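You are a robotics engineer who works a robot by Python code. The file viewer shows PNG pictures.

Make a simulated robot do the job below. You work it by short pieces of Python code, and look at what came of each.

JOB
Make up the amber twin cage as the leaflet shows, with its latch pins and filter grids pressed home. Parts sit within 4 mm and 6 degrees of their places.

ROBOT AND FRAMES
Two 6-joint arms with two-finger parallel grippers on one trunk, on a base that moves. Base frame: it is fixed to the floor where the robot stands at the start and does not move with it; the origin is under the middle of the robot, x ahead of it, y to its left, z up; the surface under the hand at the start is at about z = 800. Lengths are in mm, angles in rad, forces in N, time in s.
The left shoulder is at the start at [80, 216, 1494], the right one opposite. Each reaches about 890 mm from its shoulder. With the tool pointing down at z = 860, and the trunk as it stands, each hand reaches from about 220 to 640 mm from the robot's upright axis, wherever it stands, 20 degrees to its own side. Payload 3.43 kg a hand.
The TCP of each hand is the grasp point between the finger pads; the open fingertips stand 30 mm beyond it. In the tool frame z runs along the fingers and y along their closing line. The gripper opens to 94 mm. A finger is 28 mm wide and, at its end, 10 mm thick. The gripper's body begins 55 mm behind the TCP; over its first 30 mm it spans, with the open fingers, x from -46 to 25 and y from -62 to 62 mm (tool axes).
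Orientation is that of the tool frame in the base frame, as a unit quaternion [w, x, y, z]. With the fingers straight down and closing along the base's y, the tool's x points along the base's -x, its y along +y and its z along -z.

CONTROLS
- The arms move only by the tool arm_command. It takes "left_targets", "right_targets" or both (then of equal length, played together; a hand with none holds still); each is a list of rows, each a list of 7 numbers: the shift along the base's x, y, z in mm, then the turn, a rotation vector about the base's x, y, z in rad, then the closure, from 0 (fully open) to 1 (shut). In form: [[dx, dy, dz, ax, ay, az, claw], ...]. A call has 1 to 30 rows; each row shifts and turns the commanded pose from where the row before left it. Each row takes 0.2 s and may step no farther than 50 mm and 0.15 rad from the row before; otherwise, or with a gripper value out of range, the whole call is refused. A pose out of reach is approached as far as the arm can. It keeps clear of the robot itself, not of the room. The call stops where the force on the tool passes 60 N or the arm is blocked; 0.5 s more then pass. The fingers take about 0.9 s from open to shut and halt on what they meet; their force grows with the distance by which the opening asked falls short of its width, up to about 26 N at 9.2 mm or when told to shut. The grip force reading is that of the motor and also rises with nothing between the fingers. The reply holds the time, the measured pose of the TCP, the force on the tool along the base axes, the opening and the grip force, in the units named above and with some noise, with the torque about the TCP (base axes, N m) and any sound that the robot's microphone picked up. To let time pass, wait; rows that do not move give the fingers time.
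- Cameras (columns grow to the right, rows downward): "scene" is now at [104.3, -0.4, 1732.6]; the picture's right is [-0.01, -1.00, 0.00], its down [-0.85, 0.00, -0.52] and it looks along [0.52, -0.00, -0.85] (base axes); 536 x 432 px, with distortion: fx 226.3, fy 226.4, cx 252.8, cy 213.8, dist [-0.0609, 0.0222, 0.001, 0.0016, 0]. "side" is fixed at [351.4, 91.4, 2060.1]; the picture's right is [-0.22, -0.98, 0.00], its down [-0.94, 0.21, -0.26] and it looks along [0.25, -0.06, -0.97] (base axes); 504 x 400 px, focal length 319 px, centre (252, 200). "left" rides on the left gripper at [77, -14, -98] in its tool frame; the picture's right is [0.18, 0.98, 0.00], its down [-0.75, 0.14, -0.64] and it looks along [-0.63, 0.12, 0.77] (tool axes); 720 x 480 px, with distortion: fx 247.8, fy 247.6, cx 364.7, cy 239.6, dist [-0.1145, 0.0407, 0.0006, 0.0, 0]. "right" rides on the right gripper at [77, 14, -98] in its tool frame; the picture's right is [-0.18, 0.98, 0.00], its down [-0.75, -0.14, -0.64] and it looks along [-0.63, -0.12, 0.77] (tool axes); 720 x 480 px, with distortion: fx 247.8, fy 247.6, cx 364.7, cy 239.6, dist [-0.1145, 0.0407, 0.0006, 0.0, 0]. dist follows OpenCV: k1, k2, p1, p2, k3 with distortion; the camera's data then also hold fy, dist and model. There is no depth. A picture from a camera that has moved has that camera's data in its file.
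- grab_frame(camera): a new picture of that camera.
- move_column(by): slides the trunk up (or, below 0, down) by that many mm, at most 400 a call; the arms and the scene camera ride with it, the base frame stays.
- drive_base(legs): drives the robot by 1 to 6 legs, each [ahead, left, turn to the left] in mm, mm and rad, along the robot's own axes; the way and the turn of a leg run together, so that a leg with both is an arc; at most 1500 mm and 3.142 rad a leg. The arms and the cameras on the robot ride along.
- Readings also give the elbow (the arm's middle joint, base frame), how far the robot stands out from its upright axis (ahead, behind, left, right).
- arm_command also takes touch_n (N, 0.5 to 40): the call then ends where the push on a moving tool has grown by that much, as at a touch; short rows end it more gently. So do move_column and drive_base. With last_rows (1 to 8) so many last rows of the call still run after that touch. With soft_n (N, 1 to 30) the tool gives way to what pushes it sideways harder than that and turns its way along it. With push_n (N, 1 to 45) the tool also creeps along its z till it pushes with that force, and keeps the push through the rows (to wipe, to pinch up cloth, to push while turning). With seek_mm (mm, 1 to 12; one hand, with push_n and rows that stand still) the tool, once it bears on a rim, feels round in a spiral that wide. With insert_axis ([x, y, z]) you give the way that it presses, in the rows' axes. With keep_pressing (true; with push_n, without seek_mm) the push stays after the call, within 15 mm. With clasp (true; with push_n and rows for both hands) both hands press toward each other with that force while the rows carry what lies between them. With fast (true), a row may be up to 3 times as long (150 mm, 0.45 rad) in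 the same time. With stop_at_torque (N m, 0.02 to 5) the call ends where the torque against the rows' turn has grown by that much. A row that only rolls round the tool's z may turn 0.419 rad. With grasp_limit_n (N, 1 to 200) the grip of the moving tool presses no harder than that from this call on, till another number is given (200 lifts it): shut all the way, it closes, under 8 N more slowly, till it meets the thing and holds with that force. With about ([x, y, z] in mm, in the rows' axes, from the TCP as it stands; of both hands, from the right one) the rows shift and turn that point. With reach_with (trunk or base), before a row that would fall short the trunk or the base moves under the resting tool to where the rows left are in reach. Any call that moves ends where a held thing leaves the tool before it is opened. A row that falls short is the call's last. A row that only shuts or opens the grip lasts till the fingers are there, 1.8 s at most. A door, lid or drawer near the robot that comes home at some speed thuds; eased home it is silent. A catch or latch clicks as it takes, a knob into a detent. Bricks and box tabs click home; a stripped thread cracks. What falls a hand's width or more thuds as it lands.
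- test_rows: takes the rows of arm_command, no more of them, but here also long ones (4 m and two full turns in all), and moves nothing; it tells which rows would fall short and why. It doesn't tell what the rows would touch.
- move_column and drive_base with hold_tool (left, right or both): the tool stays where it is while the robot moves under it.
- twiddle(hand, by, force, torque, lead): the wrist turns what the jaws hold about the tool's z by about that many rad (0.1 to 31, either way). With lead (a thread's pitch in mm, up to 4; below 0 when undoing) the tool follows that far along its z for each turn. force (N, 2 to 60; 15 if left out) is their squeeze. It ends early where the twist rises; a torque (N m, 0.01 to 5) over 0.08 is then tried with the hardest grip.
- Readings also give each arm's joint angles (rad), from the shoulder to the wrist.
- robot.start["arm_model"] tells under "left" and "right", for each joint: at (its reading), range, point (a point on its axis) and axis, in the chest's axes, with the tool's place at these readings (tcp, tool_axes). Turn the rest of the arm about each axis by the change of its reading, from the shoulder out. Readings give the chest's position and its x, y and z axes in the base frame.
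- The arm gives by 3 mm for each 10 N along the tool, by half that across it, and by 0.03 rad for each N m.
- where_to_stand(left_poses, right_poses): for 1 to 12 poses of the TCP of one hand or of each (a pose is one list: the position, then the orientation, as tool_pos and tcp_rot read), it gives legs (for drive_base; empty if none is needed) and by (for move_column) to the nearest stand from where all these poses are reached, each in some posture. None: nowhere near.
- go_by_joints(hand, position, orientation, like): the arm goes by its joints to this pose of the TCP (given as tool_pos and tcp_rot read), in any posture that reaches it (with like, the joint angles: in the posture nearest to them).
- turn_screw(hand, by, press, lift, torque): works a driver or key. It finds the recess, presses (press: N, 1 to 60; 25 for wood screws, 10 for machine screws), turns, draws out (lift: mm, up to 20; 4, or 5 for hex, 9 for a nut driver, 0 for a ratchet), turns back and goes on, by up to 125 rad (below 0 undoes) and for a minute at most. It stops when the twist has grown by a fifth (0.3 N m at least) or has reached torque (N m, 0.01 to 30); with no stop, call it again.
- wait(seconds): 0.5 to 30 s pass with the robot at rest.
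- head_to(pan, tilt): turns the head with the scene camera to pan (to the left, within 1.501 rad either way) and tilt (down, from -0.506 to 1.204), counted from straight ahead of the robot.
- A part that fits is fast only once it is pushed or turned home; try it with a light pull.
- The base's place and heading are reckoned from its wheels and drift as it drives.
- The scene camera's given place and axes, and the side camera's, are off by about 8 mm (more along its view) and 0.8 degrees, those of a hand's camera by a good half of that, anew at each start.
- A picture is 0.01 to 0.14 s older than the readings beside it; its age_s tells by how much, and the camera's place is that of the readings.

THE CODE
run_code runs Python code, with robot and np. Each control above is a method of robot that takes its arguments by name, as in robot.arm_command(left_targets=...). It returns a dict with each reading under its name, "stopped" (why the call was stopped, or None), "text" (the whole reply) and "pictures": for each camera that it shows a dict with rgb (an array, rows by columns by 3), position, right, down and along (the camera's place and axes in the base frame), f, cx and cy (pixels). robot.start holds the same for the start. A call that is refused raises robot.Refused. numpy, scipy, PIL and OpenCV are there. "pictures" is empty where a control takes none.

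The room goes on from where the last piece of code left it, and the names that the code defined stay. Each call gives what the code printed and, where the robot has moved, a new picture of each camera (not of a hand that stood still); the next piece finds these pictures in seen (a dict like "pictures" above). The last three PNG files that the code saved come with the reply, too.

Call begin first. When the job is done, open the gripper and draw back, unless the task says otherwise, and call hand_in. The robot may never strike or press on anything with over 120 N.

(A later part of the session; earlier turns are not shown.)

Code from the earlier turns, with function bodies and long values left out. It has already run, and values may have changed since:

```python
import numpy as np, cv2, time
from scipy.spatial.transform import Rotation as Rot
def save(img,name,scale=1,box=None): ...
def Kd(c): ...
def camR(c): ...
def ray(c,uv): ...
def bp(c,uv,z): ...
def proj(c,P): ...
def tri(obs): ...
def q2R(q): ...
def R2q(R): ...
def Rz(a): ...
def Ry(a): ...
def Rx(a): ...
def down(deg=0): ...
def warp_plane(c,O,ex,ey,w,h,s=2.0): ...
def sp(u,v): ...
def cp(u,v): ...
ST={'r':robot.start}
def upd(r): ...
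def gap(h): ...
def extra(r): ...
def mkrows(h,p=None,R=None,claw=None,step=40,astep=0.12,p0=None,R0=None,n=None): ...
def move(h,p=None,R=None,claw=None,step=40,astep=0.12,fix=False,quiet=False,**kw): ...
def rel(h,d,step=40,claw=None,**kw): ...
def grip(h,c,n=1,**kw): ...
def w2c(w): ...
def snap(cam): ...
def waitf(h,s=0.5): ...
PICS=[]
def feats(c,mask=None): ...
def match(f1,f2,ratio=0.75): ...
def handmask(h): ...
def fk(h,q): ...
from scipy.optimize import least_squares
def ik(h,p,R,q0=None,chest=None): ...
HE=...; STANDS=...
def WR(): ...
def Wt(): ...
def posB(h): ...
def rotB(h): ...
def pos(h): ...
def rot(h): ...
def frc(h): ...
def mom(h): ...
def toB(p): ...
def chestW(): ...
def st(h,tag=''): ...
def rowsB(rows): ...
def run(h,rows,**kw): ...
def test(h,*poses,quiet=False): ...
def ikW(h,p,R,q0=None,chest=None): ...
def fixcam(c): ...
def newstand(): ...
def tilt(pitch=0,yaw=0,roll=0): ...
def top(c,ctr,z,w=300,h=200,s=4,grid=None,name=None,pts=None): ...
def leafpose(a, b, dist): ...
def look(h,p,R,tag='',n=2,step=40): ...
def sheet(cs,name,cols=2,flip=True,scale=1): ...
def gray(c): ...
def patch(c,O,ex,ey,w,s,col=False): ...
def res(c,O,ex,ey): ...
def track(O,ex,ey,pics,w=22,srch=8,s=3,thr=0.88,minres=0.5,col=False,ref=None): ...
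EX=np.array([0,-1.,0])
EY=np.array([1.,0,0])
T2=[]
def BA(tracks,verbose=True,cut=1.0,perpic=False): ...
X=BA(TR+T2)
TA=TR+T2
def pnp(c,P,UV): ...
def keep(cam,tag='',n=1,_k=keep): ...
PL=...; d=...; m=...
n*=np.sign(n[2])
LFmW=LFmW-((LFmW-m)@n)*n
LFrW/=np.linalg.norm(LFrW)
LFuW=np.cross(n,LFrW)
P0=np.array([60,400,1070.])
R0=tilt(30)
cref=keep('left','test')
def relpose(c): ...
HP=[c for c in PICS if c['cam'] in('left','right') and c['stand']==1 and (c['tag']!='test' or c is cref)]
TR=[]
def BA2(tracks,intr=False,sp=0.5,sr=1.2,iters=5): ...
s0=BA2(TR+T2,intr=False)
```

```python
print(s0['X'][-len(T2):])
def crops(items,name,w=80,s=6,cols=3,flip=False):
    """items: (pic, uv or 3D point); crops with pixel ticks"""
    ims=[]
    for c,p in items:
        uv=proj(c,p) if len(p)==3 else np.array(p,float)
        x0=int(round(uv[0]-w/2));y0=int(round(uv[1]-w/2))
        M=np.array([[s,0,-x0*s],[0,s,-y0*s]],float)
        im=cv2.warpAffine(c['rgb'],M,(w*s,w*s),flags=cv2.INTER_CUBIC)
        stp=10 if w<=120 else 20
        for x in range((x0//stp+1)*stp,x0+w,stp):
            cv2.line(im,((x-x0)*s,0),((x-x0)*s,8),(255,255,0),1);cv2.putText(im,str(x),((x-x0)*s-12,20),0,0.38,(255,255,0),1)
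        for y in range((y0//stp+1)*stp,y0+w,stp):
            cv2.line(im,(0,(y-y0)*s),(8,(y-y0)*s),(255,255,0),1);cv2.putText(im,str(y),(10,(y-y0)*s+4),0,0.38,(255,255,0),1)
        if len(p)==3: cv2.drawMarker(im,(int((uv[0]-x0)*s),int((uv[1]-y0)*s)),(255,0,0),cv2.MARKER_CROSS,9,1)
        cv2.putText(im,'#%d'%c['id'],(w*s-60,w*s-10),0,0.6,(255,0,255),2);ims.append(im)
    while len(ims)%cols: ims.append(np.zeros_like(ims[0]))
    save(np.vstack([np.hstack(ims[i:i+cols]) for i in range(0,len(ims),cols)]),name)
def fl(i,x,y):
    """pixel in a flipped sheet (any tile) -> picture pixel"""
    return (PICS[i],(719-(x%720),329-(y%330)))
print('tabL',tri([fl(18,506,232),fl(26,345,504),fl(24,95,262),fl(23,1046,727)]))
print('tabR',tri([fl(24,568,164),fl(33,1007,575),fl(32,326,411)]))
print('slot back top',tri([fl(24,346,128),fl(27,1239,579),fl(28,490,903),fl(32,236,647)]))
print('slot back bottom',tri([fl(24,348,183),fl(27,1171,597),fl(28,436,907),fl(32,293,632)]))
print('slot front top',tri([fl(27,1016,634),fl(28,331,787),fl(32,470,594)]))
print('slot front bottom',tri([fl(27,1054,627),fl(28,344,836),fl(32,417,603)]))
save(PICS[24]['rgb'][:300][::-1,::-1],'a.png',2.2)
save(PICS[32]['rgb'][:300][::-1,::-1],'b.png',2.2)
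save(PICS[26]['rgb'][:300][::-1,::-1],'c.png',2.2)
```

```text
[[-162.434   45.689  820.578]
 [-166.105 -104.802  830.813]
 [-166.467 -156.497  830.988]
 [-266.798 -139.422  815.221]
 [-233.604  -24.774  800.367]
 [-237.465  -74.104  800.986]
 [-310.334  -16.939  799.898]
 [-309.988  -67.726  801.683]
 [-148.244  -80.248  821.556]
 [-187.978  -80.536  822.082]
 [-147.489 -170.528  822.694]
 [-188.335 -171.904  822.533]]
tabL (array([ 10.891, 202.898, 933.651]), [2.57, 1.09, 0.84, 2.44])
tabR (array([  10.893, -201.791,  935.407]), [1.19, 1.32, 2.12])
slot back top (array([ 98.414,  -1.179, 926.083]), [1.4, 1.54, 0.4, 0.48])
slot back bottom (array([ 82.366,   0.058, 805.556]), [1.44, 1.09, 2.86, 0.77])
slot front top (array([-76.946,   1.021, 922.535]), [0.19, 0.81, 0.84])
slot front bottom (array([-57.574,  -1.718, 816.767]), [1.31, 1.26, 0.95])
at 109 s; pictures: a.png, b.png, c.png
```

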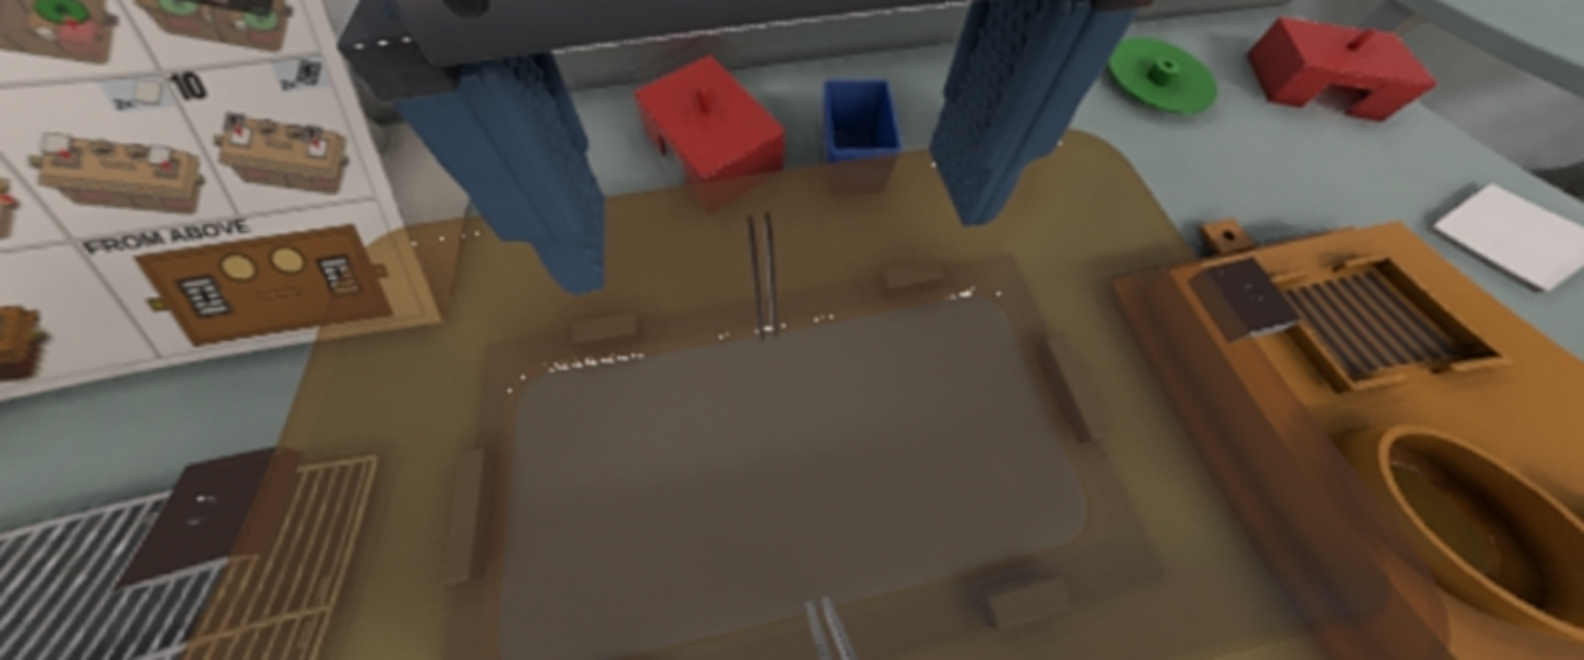

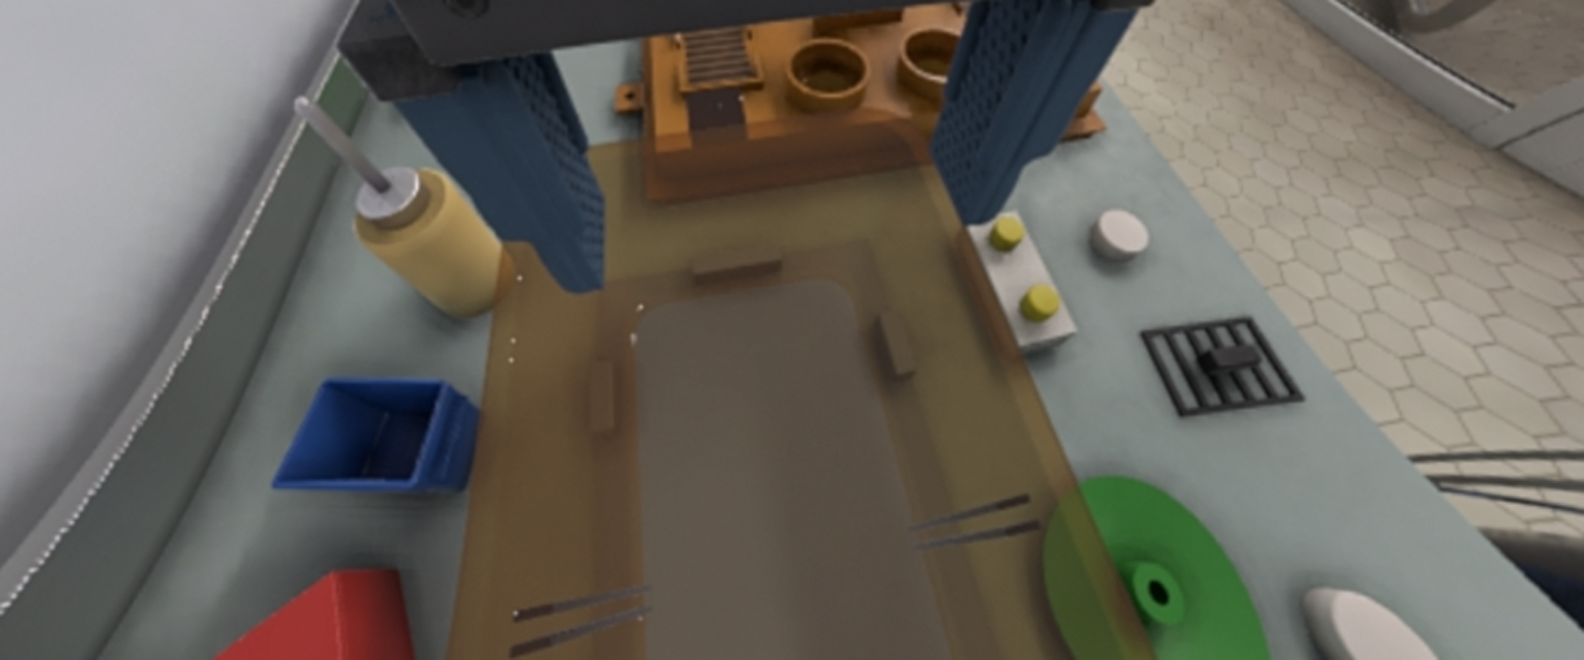

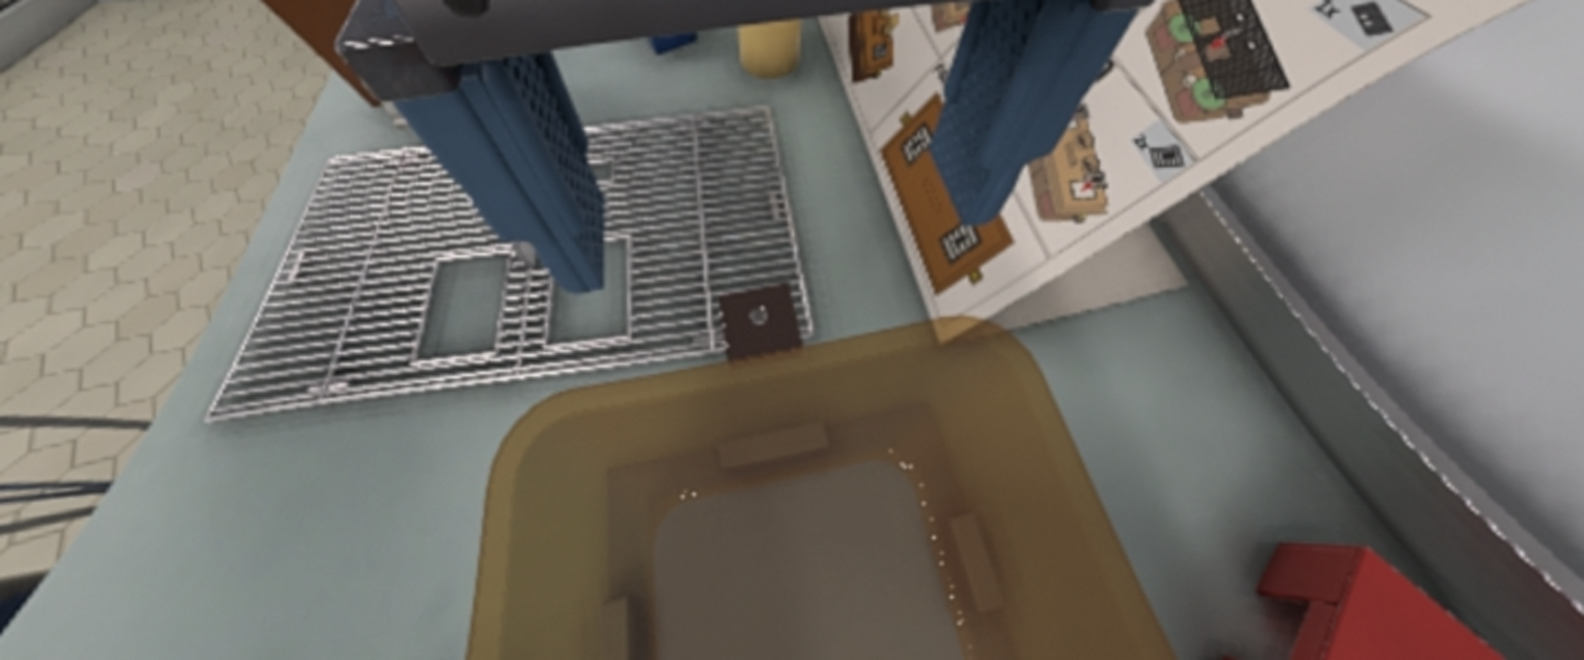

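```python
def tops(ids,ctr,z,w,h,s,name,cols=2,grid=20,pts=None):
    ims=[]
    for i in ids:
        c=PICS[i] if isinstance(i,(int,np.integer)) else i
        im=top(c,ctr,z,w,h,s,grid=grid,pts=pts);cv2.putText(im,'#%d z%g'%(c['id'],z),(im.shape[1]-130,im.shape[0]-8),0,0.55,(255,0,255),2);ims.append(im)
    while len(ims)%cols: ims.append(np.zeros_like(ims[0]))
    save(np.vstack([np.hstack(ims[i:i+cols]) for i in range(0,len(ims),cols)]),name)
tops([26,18,25,27],(10,150),938,180,240,3.6,'a.png')
tops([24,32],(10,0),806,380,200,3.6,'b.png',cols=1)
tops([24,32,33,31],(10,-150),938,180,240,3.6,'c.png')
```

```text
at 109 s; pictures: a.png, b.png, c.png
```

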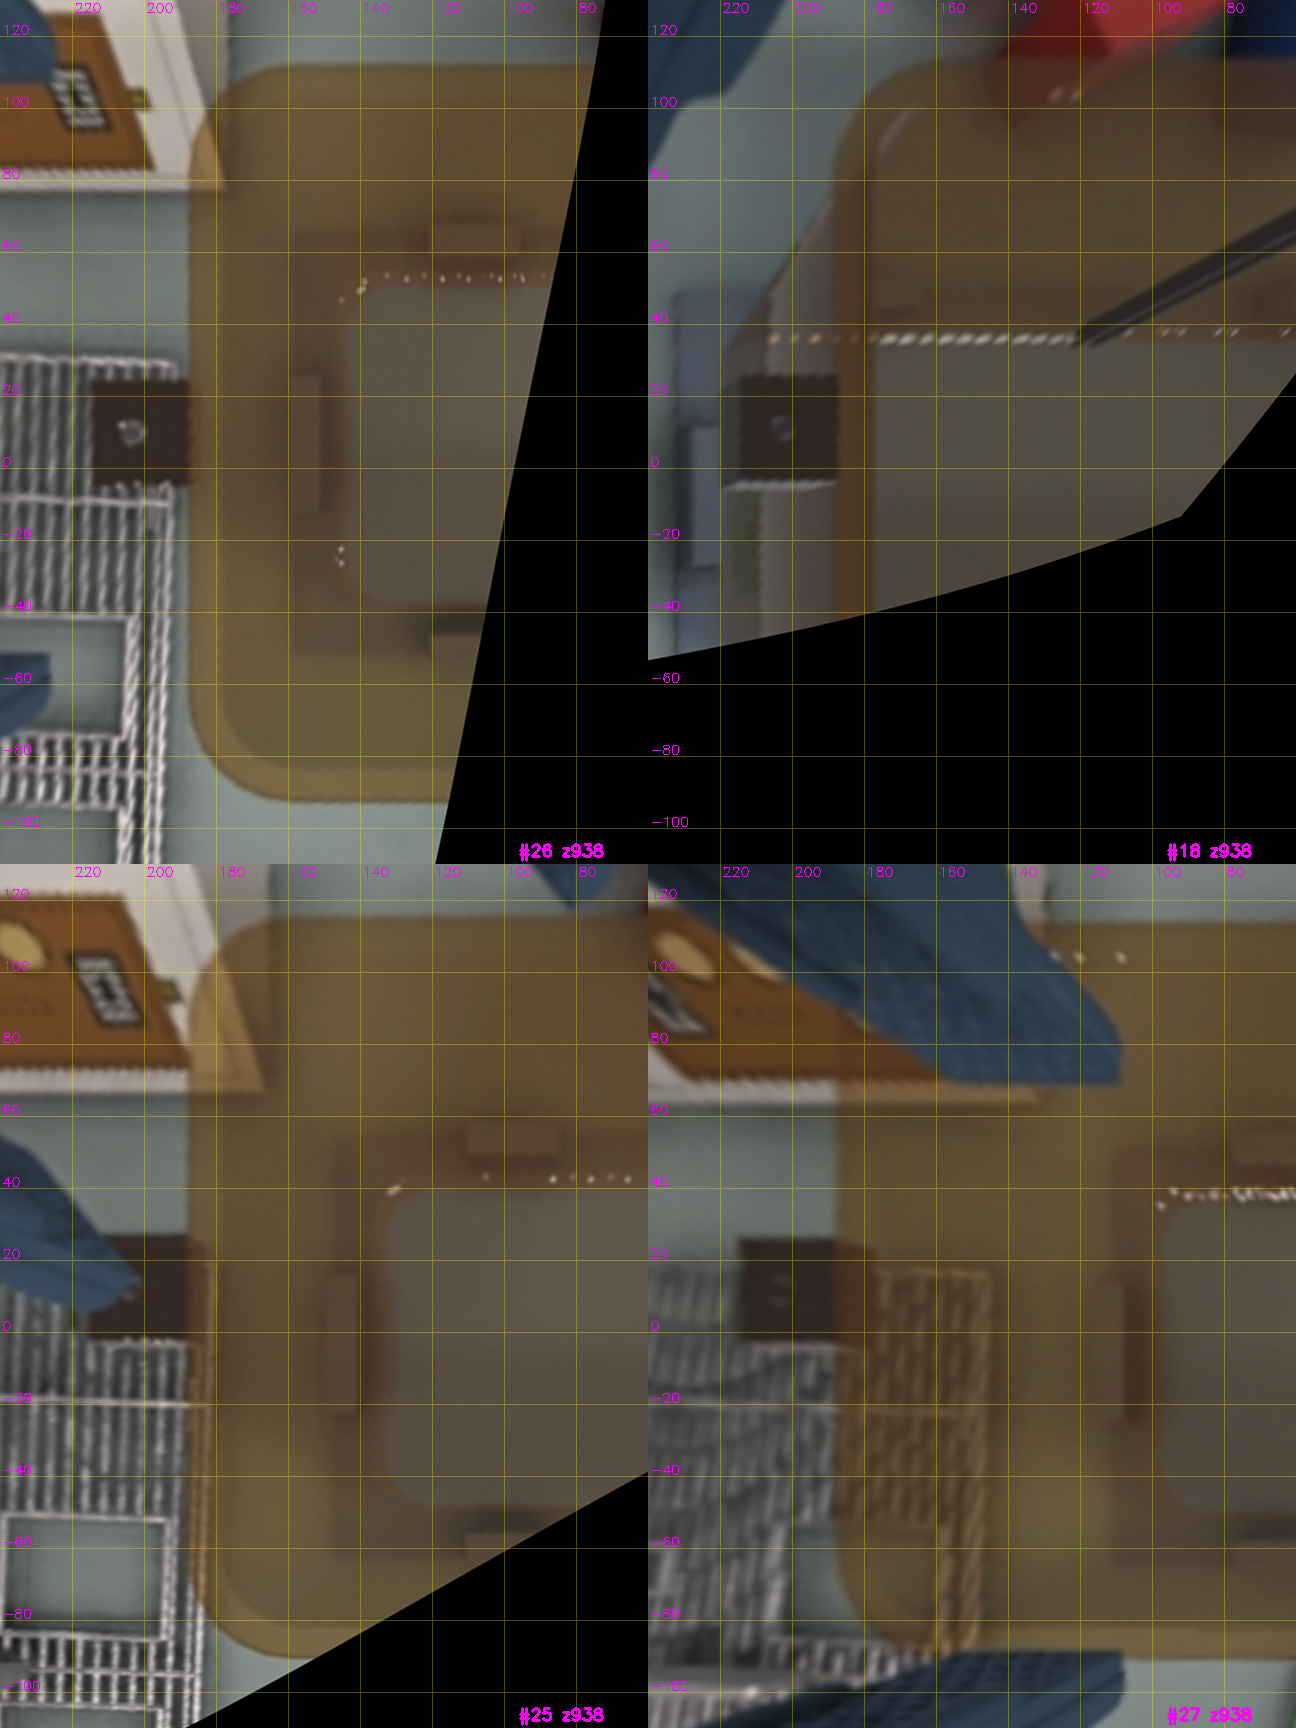

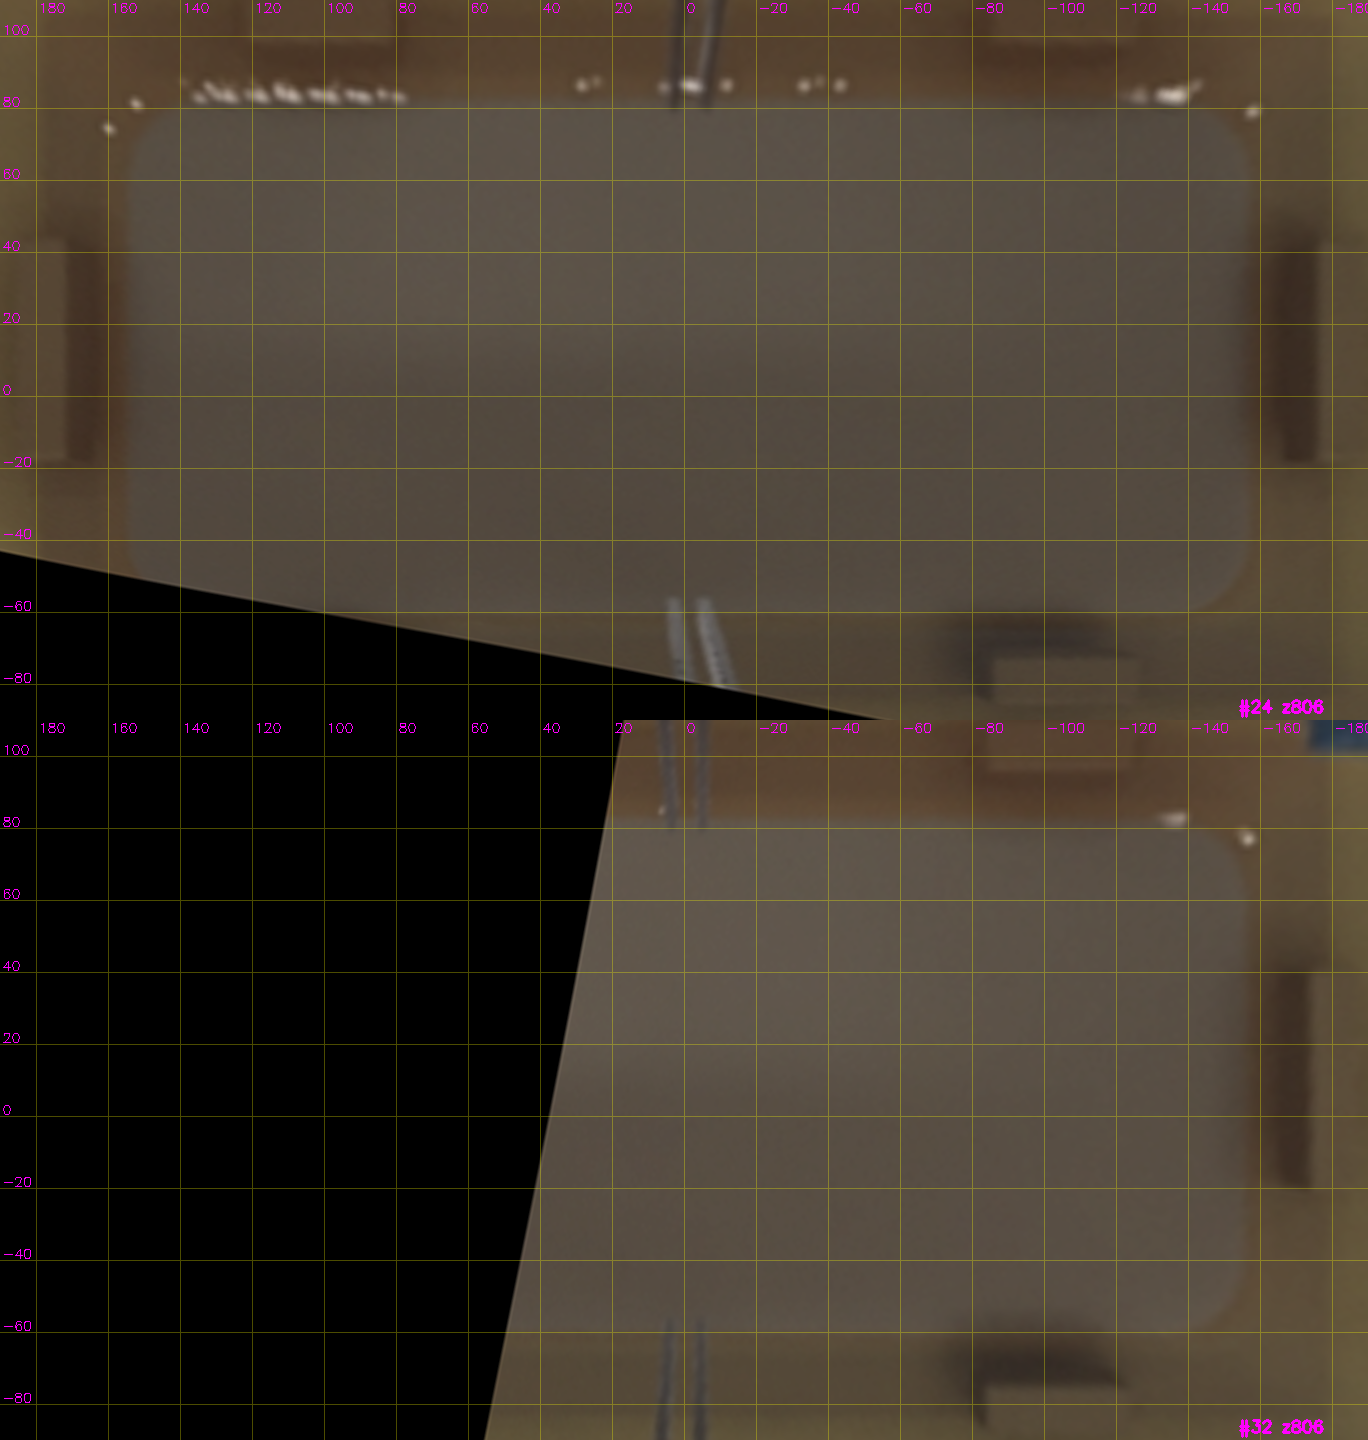

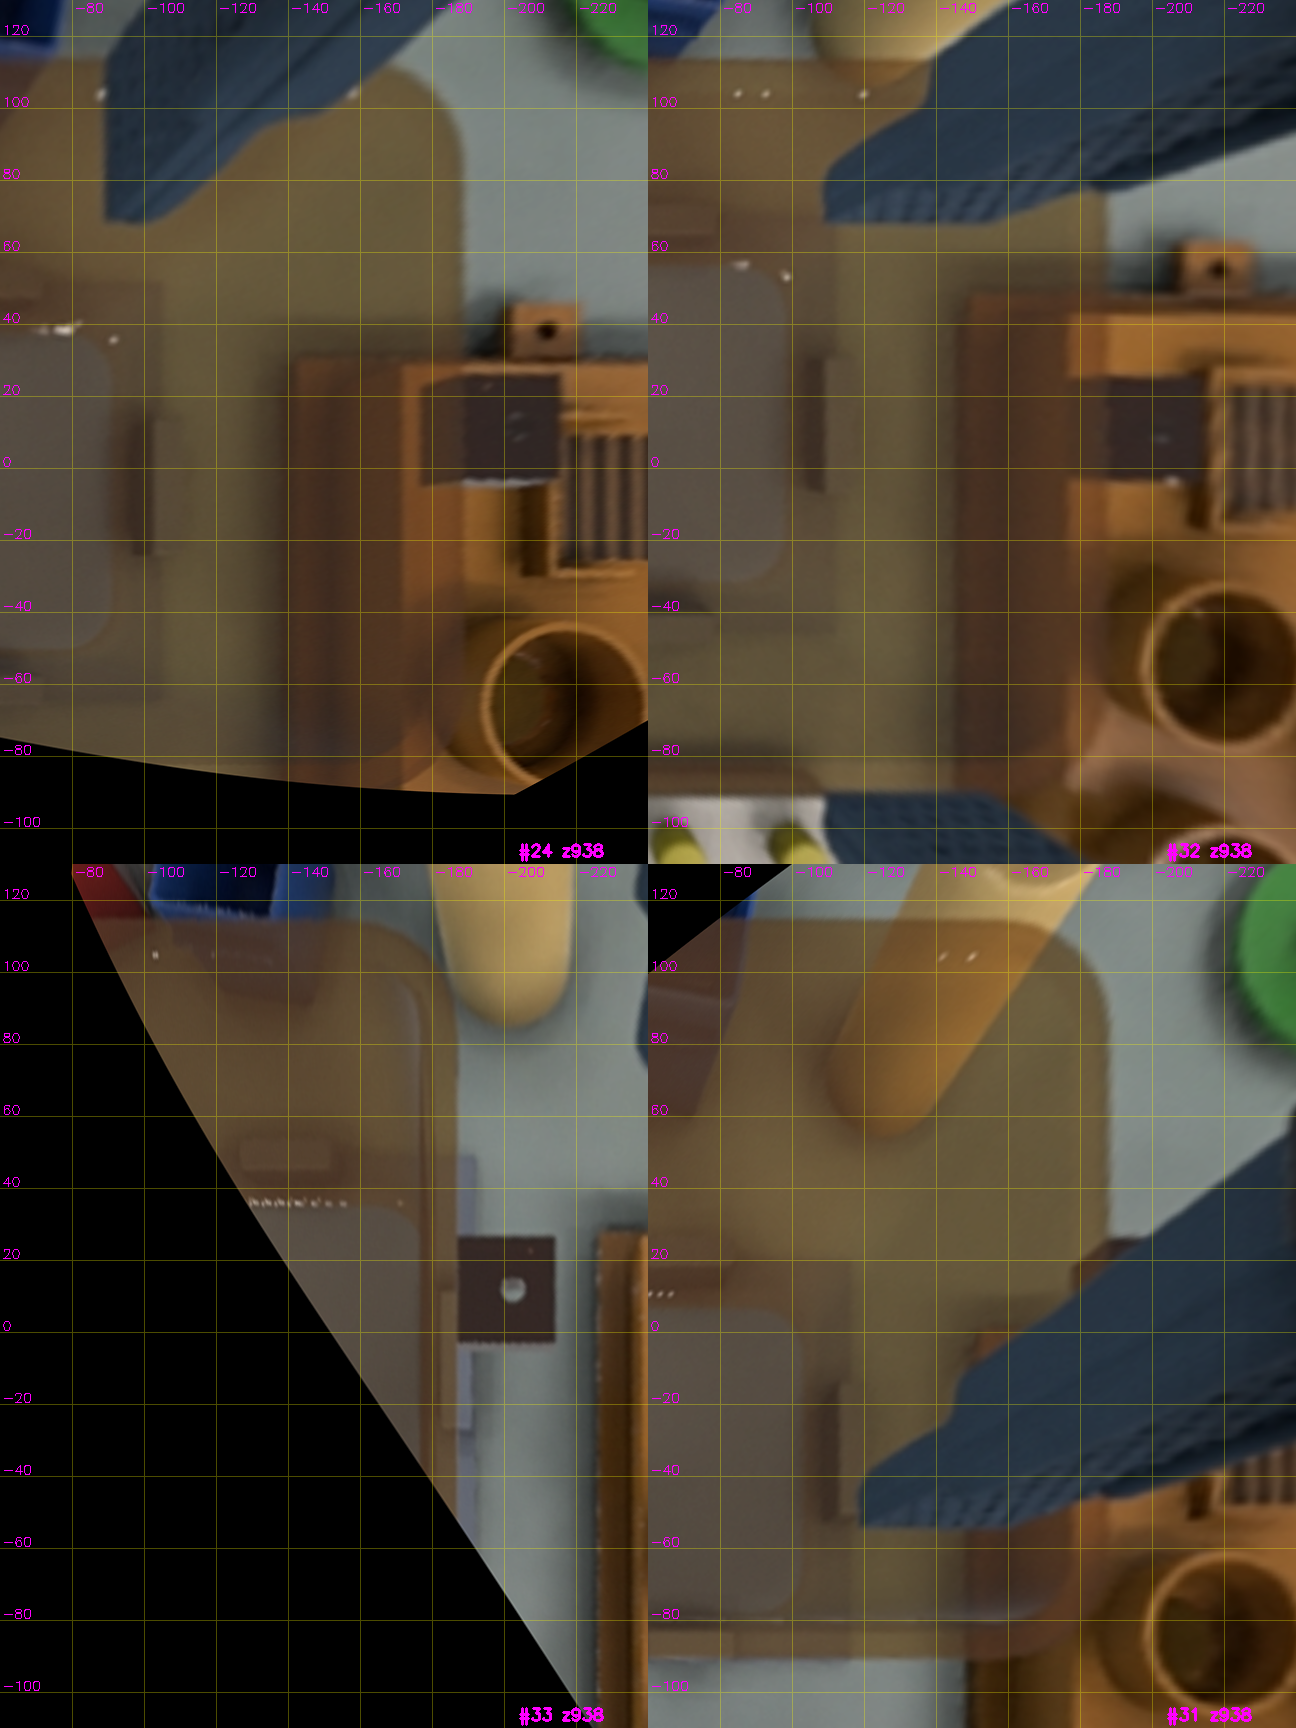

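```python
for i in range(len(STANDS)): STANDS[i]=(STANDS[i][0],STANDS[i][1]+np.array([-11.2,0.3,0]))
LFmW=LFmW+np.array([-11.2,0.3,0])
PY=dict(s0['y'])
def fixcam(c):
    R=c['RB'];p=c['pB']
    if c['cam'] in HE:
        dR,dt=HE[c['cam']]; p=p+R@dt; R=R@dR
    A,t=STANDS[0 if c['cam']=='side' else c['stand']]
    R=A@R;p=A@p+t
    if c.get('id') in PY: y=PY[c['id']];R=Rot.from_rotvec(y[:3]/1000).as_matrix()@R;p=p+y[3:]
    c['position']=p;c['right']=R[:,0];c['down']=R[:,1];c['along']=R[:,2]
    return c
for c in PICS:
    if c['stand'] is not None: fixcam(c)
print(chestW()[0])
for a in [fl(23,1330,866),fl(23,1420,833),fl(23,1340,931),fl(23,1420,934),fl(22,600,800),fl(22,700,752),fl(22,600,880),fl(22,700,868),fl(29,800,820),fl(29,800,900)]:
    c,uv=a;v=ray(c,uv)[0];print(c['id'],c['position'].round(0),'az',np.degrees(np.arctan2(v[1],v[0])).round(1),'at x=-600:',(c['position']+v*(-600-c['position'][0])/v[0]).round(0))
print('div far top',tri([fl(19,975,158),fl(20,335,453),fl(21,940,455),fl(22,312,923)]))
print('div near top',tri([fl(20,191,431),fl(22,578,983)]))
print('div far bottom',tri([fl(19,996,204),fl(20,332,498),fl(21,972,512)]))
print('table edge',bp(*fl(22,527,960),800),bp(*fl(22,500,800),800),bp(*fl(29,880,950),800))
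crops([(PICS[19],(560,120)),(PICS[20],(455,195)),(PICS[22],(280,60)),(PICS[21],(560,110))],'a.png',w=300,s=2,cols=2)
```

```text
[-643.817  189.897 1494.2  ]
23 [ -80.  413. 1154.] az -157.2 at x=-600: [-600.  194.  608.]
23 [ -80.  413. 1154.] az -155.5 at x=-600: [-600.  176.  772.]
23 [ -80.  413. 1154.] az -168.0 at x=-600: [-600.  303.  560.]
23 [ -80.  413. 1154.] az -167.4 at x=-600: [-600.  297.  679.]
22 [-173.  506. 1144.] az -145.9 at x=-600: [-600.  217.  742.]
22 [-173.  506. 1144.] az -146.3 at x=-600: [-600.  222.  895.]
22 [-173.  506. 1144.] az -159.1 at x=-600: [-600.  343.  669.]
22 [-173.  506. 1144.] az -159.6 at x=-600: [-600.  347.  807.]
29 [-148.  -75. 1151.] az 151.0 at x=-600: [-600.  175.  747.]
29 [-148.  -75. 1151.] az 163.1 at x=-600: [-600.   62.  673.]
div far top (array([-141.128,  501.105,  930.227]), [0.92, 1.27, 1.86, 0.85])
div near top (array([-321.91 ,  500.607,  927.088]), [0.64, 0.64])
div far bottom (array([-156.025,  503.301,  797.286]), [0.56, 0.46, 0.49])
table edge [-364.678  489.786  800.   ] [-368.108  287.004  800.   ] [-365.329  -46.391  800.   ]
at 109 s; pictures: a.png
```

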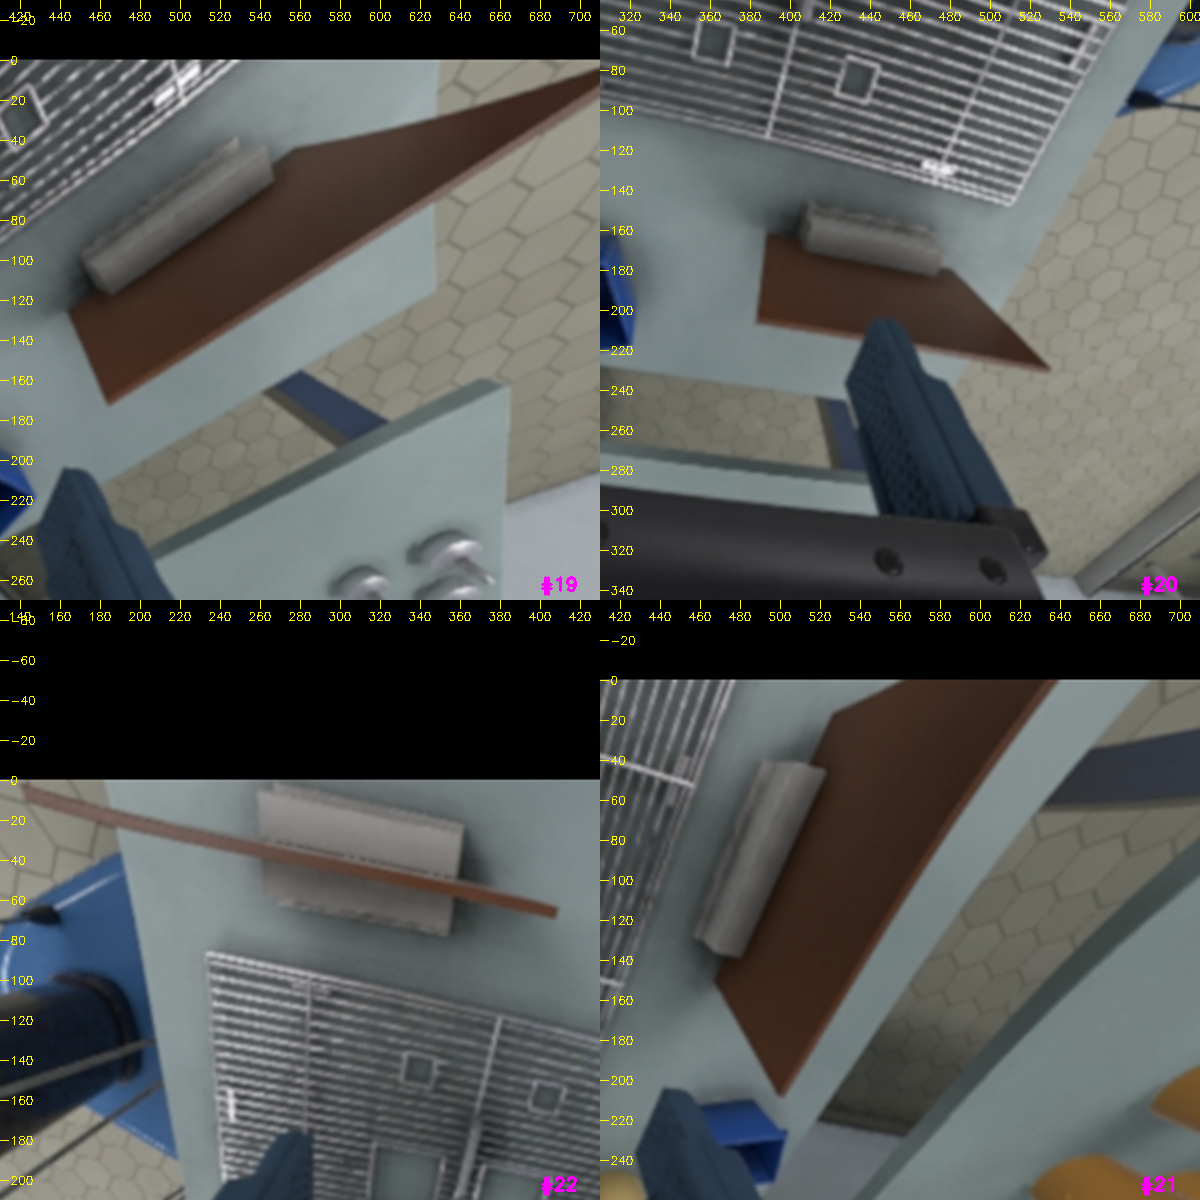

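```python
def baseW():
    p,R=chestW(); return p[0],p[1],np.arctan2(R[1,0],R[0,0])
def goto(x,y,th=0,**kw):
    bx,by,bt=baseW(); d=Rz(-bt)@np.array([x-bx,y-by,0])
    legs=[[float(d[0]),float(d[1]),0.]]
    if abs(th-bt)>0.01: legs.append([0,0,float(th-bt)])
    r=upd(robot.drive_base(legs=legs,**kw)); newstand()
    print('drive stop:',r['stopped'],np.round(baseW(),3)); extra(r); return r
move('left',[-20,380,1080],tilt(15),quiet=True)
move('right',[-40,-130,1070],tilt(10),quiet=True)
goto(-620,0)
upd(robot.wait(seconds=0.5))
a=keep('left','loc');b=keep('right','loc')
a2=look('left',[10,200,1050],tilt(0,0),'loc')
b2=look('right',[10,-170,1050],tilt(0,0),'loc')
b3=look('right',[-130,-130,1030],tilt(0,0),'loc')
sheet([a,b,a2,b2,b3],'a.png')
```

```text
drive stop: None [-620.005   -9.65     0.006]
at 121 s; pictures: scene, right, left, side, a.png
```

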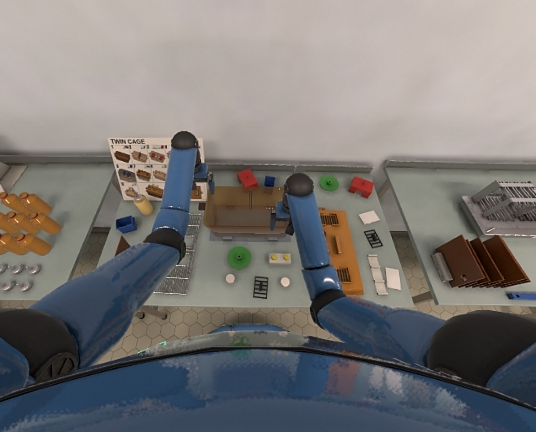

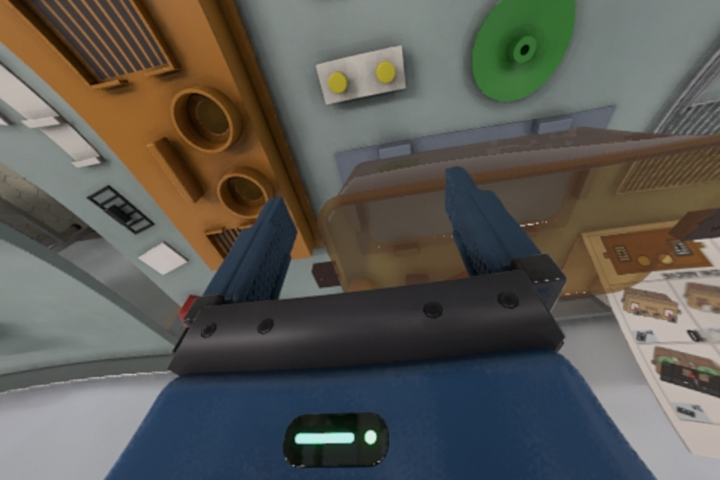

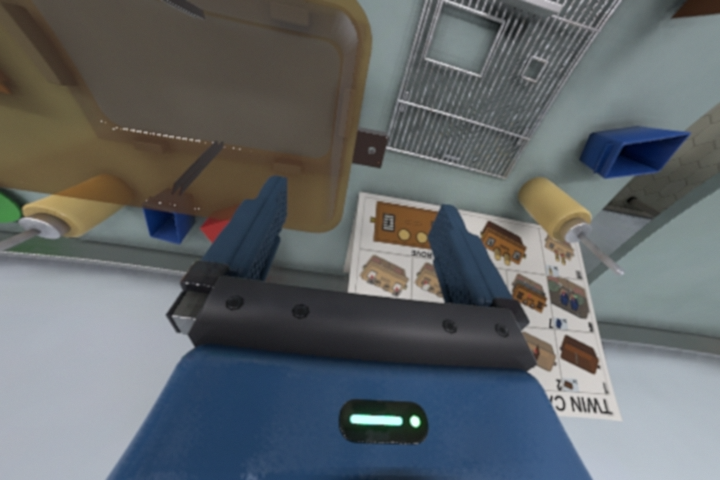

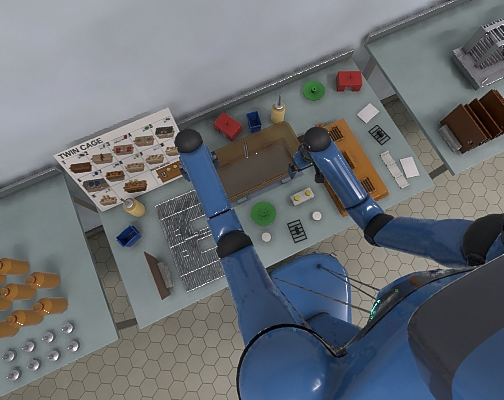

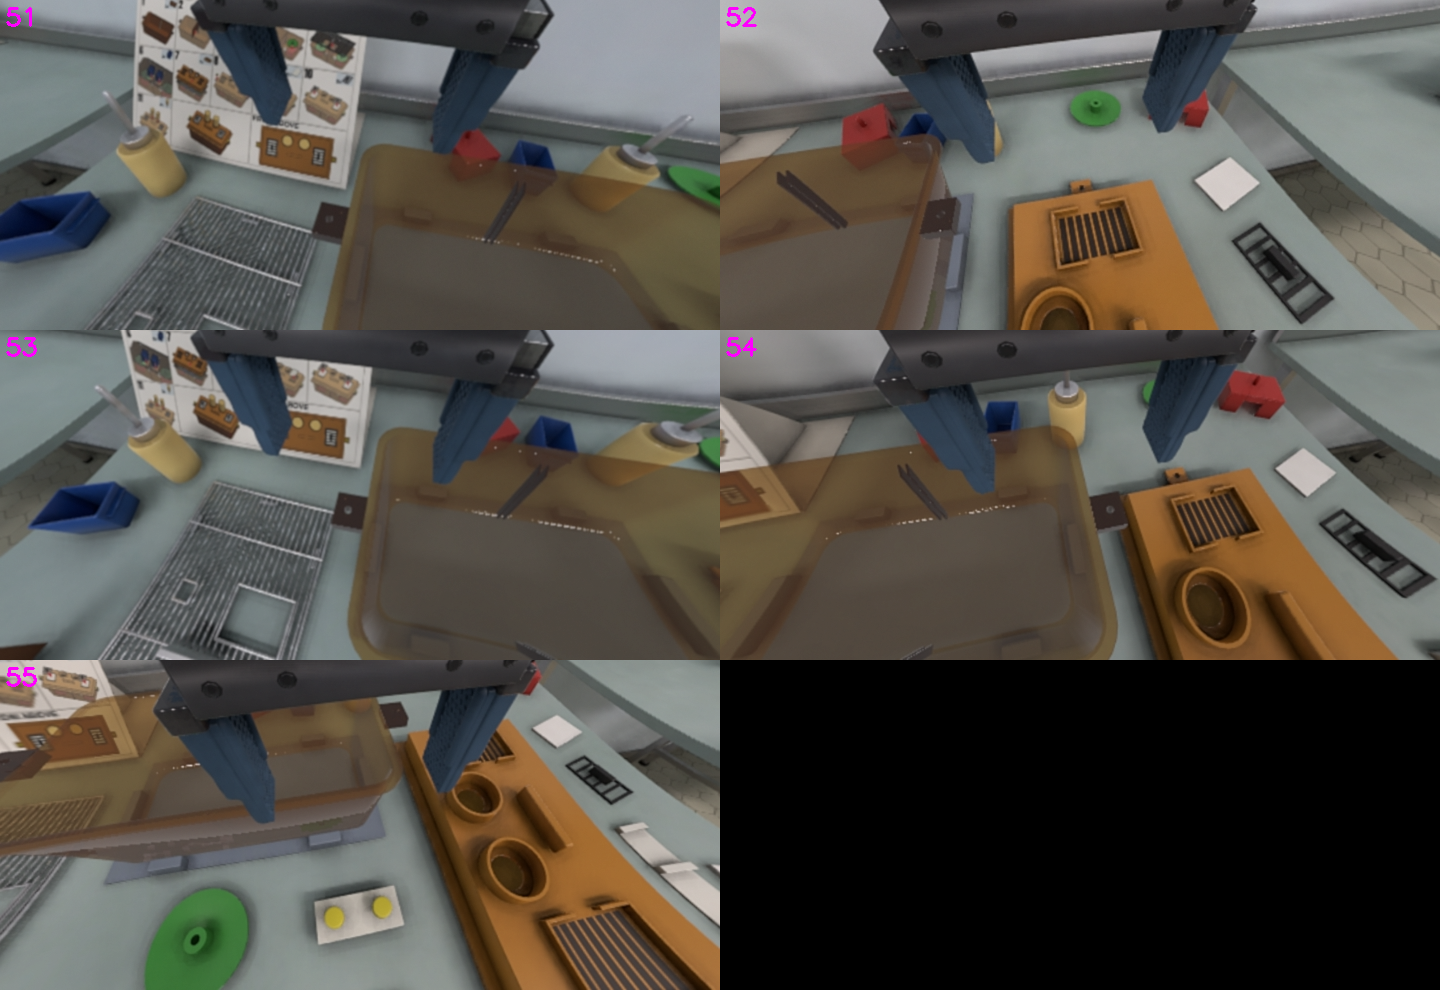

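```python
LM={}
def addlm(name,O,w,refs,ex=EX,ey=EY): LM[name]=(np.array(O,float),np.array(ex),np.array(ey),w,[PICS[i] for i in refs])
for k,(x,y) in enumerate([(-159.4,-80),(-199.4,-80),(-159.4,-170.5),(-199.4,-170.5)]): addlm('pinblock%d'%k,(x,y,822),14,[29,30,31,32,28])
addlm('tabL',(0,207,938),22,[26,18,53-27]);addlm('tabR',(0,-207,938),22,[33,24])
addlm('jigFR',(-100,-178,803),16,[30]);addlm('jigFL',(-100,178,803),16,[30,21,23,19])
addlm('wheel',(-173.6,46,820.6),24,[30,27,29,32])
for a in (-150,-80,-10,60,120,180):
    for b in (-150,-110,-60,-10,40): addlm('leaf%d_%d'%(a,b),LFmW+a*LFrW+b*LFuW,26,[7,8,11,13,14,15,16,17,18,19,23,24,30,34],LFrW,LFuW)
def lmobs(c,srch=10,thr=0.85):
    out=[]
    for nm,(O,ex,ey,w,refs) in LM.items():
        if res(c,O,ex,ey)<0.42: continue
        v=O-c['position'];v/=np.linalg.norm(v)
        rs=sorted([r for r in refs if r is not c and res(r,O,ex,ey)>0.45 and patch(r,O,ex,ey,w,0.5)[1].all()],key=lambda r:-(v@(O-r['position']))/np.linalg.norm(O-r['position']))
        for r in rs[:2]:
            o=track(O,ex,ey,[r,c],w=w,srch=srch,thr=thr,minres=0.42,col=not nm.startswith('leaf'),ref=r)
            if o and o[0][0]==r['id']: out.append((nm,O,o[1][1]));break
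    return out
def reloc(cs,srch=10,apply=True):
    cs=[c for c in cs if c is not None];sid=cs[0]['stand'];assert all(c['stand']==sid for c in cs)
    obs=[lmobs(c,srch) for c in cs];A0,t0=STANDS[sid];piv=np.r_[baseW()[:2],0]
    def setx(x):
        R=Rz(x[2]/1000);STANDS[sid]=(R@A0,R@(t0-piv)+piv+np.array([x[0],x[1],0]))
        for n,c in enumerate(cs): PY[c['id']]=x[3+6*n:9+6*n].copy();fixcam(c)
    def f(x):
        setx(x);r=[]
        for c,o in zip(cs,obs):
            if o:
                d=(proj(c,np.array([k[1] for k in o]))-np.array([k[2] for k in o]))/0.25
                n2=(d**2).sum(1,keepdims=True)+1e-9;r.append((d*np.sqrt(4*np.log1p(n2/4)/n2)).ravel())
        return np.r_[np.concatenate(r),x[:3]/np.array([8,8,8]),(x[3:].reshape(-1,6)/np.array([1.0]*3+[0.55]*3)).ravel()]
    x=np.zeros(3+6*len(cs))
    def f0(x3):
        setx(np.r_[x3,x[3:]]);return np.r_[np.concatenate([(proj(c,np.array([k[1] for k in o]))-np.array([k[2] for k in o])).ravel() for c,o in zip(cs,obs) if o]),x3/20]
    x[:3]=least_squares(f0,x[:3],loss='soft_l1').x
    s=least_squares(f,x,method='lm');setx(s.x)
    print('reloc dx,dy,dth(mrad)',s.x[:3].round(2),'shift at tub',(STANDS[sid][0]@A0.T@(-t0)+STANDS[sid][1]).round(2))
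    for c,o in zip(cs,obs):
        if o:
            e=np.linalg.norm(proj(c,np.array([k[1] for k in o]))-np.array([k[2] for k in o]),axis=1)
            print(' pic',c['id'],len(o),'med %.2f'%np.median(e),PY[c['id']].round(1),{k[0]:round(float(x),1) for k,x in zip(o,e) if not k[0].startswith('leaf')})
    if not apply: STANDS[sid]=(A0,t0)
    for c in PICS:
        if c['stand']==sid: fixcam(c)
reloc([a_ for a_ in PICS[51:56]])
tops([53,54],(0,0),938,460,240,3,'a.png',cols=1)
```

```text
reloc dx,dy,dth(mrad) [ 0.01 -0.38 -1.93] shift at tub [ 0.02 -1.58  0.  ]
 pic 51 13 med 0.19 [ 0.6 -1.1 -0.6  0.4 -0.6  1. ] {}
 pic 52 1 med 0.14 [ 0.5 -0.3  0.1  0.3  0.5  0.4] {'tabR': 0.1}
 pic 53 4 med 0.14 [-0.5  0.3 -0.1  0.1  0.1 -0.4] {}
 pic 54 1 med 0.04 [ 0.3 -0.1  0.   0.   0.1  0.2] {}
 pic 55 14 med 0.31 [ 0.3  0.1  0.9 -0.9 -0.1  0.8] {'pinblock0': 0.5, 'pinblock1': 0.4, 'pinblock2': 0.2, 'pinblock3': 0.4, 'jigFR': 1.0, 'jigFL': 1.2, 'wheel': 0.2}
at 121 s; pictures: a.png
```

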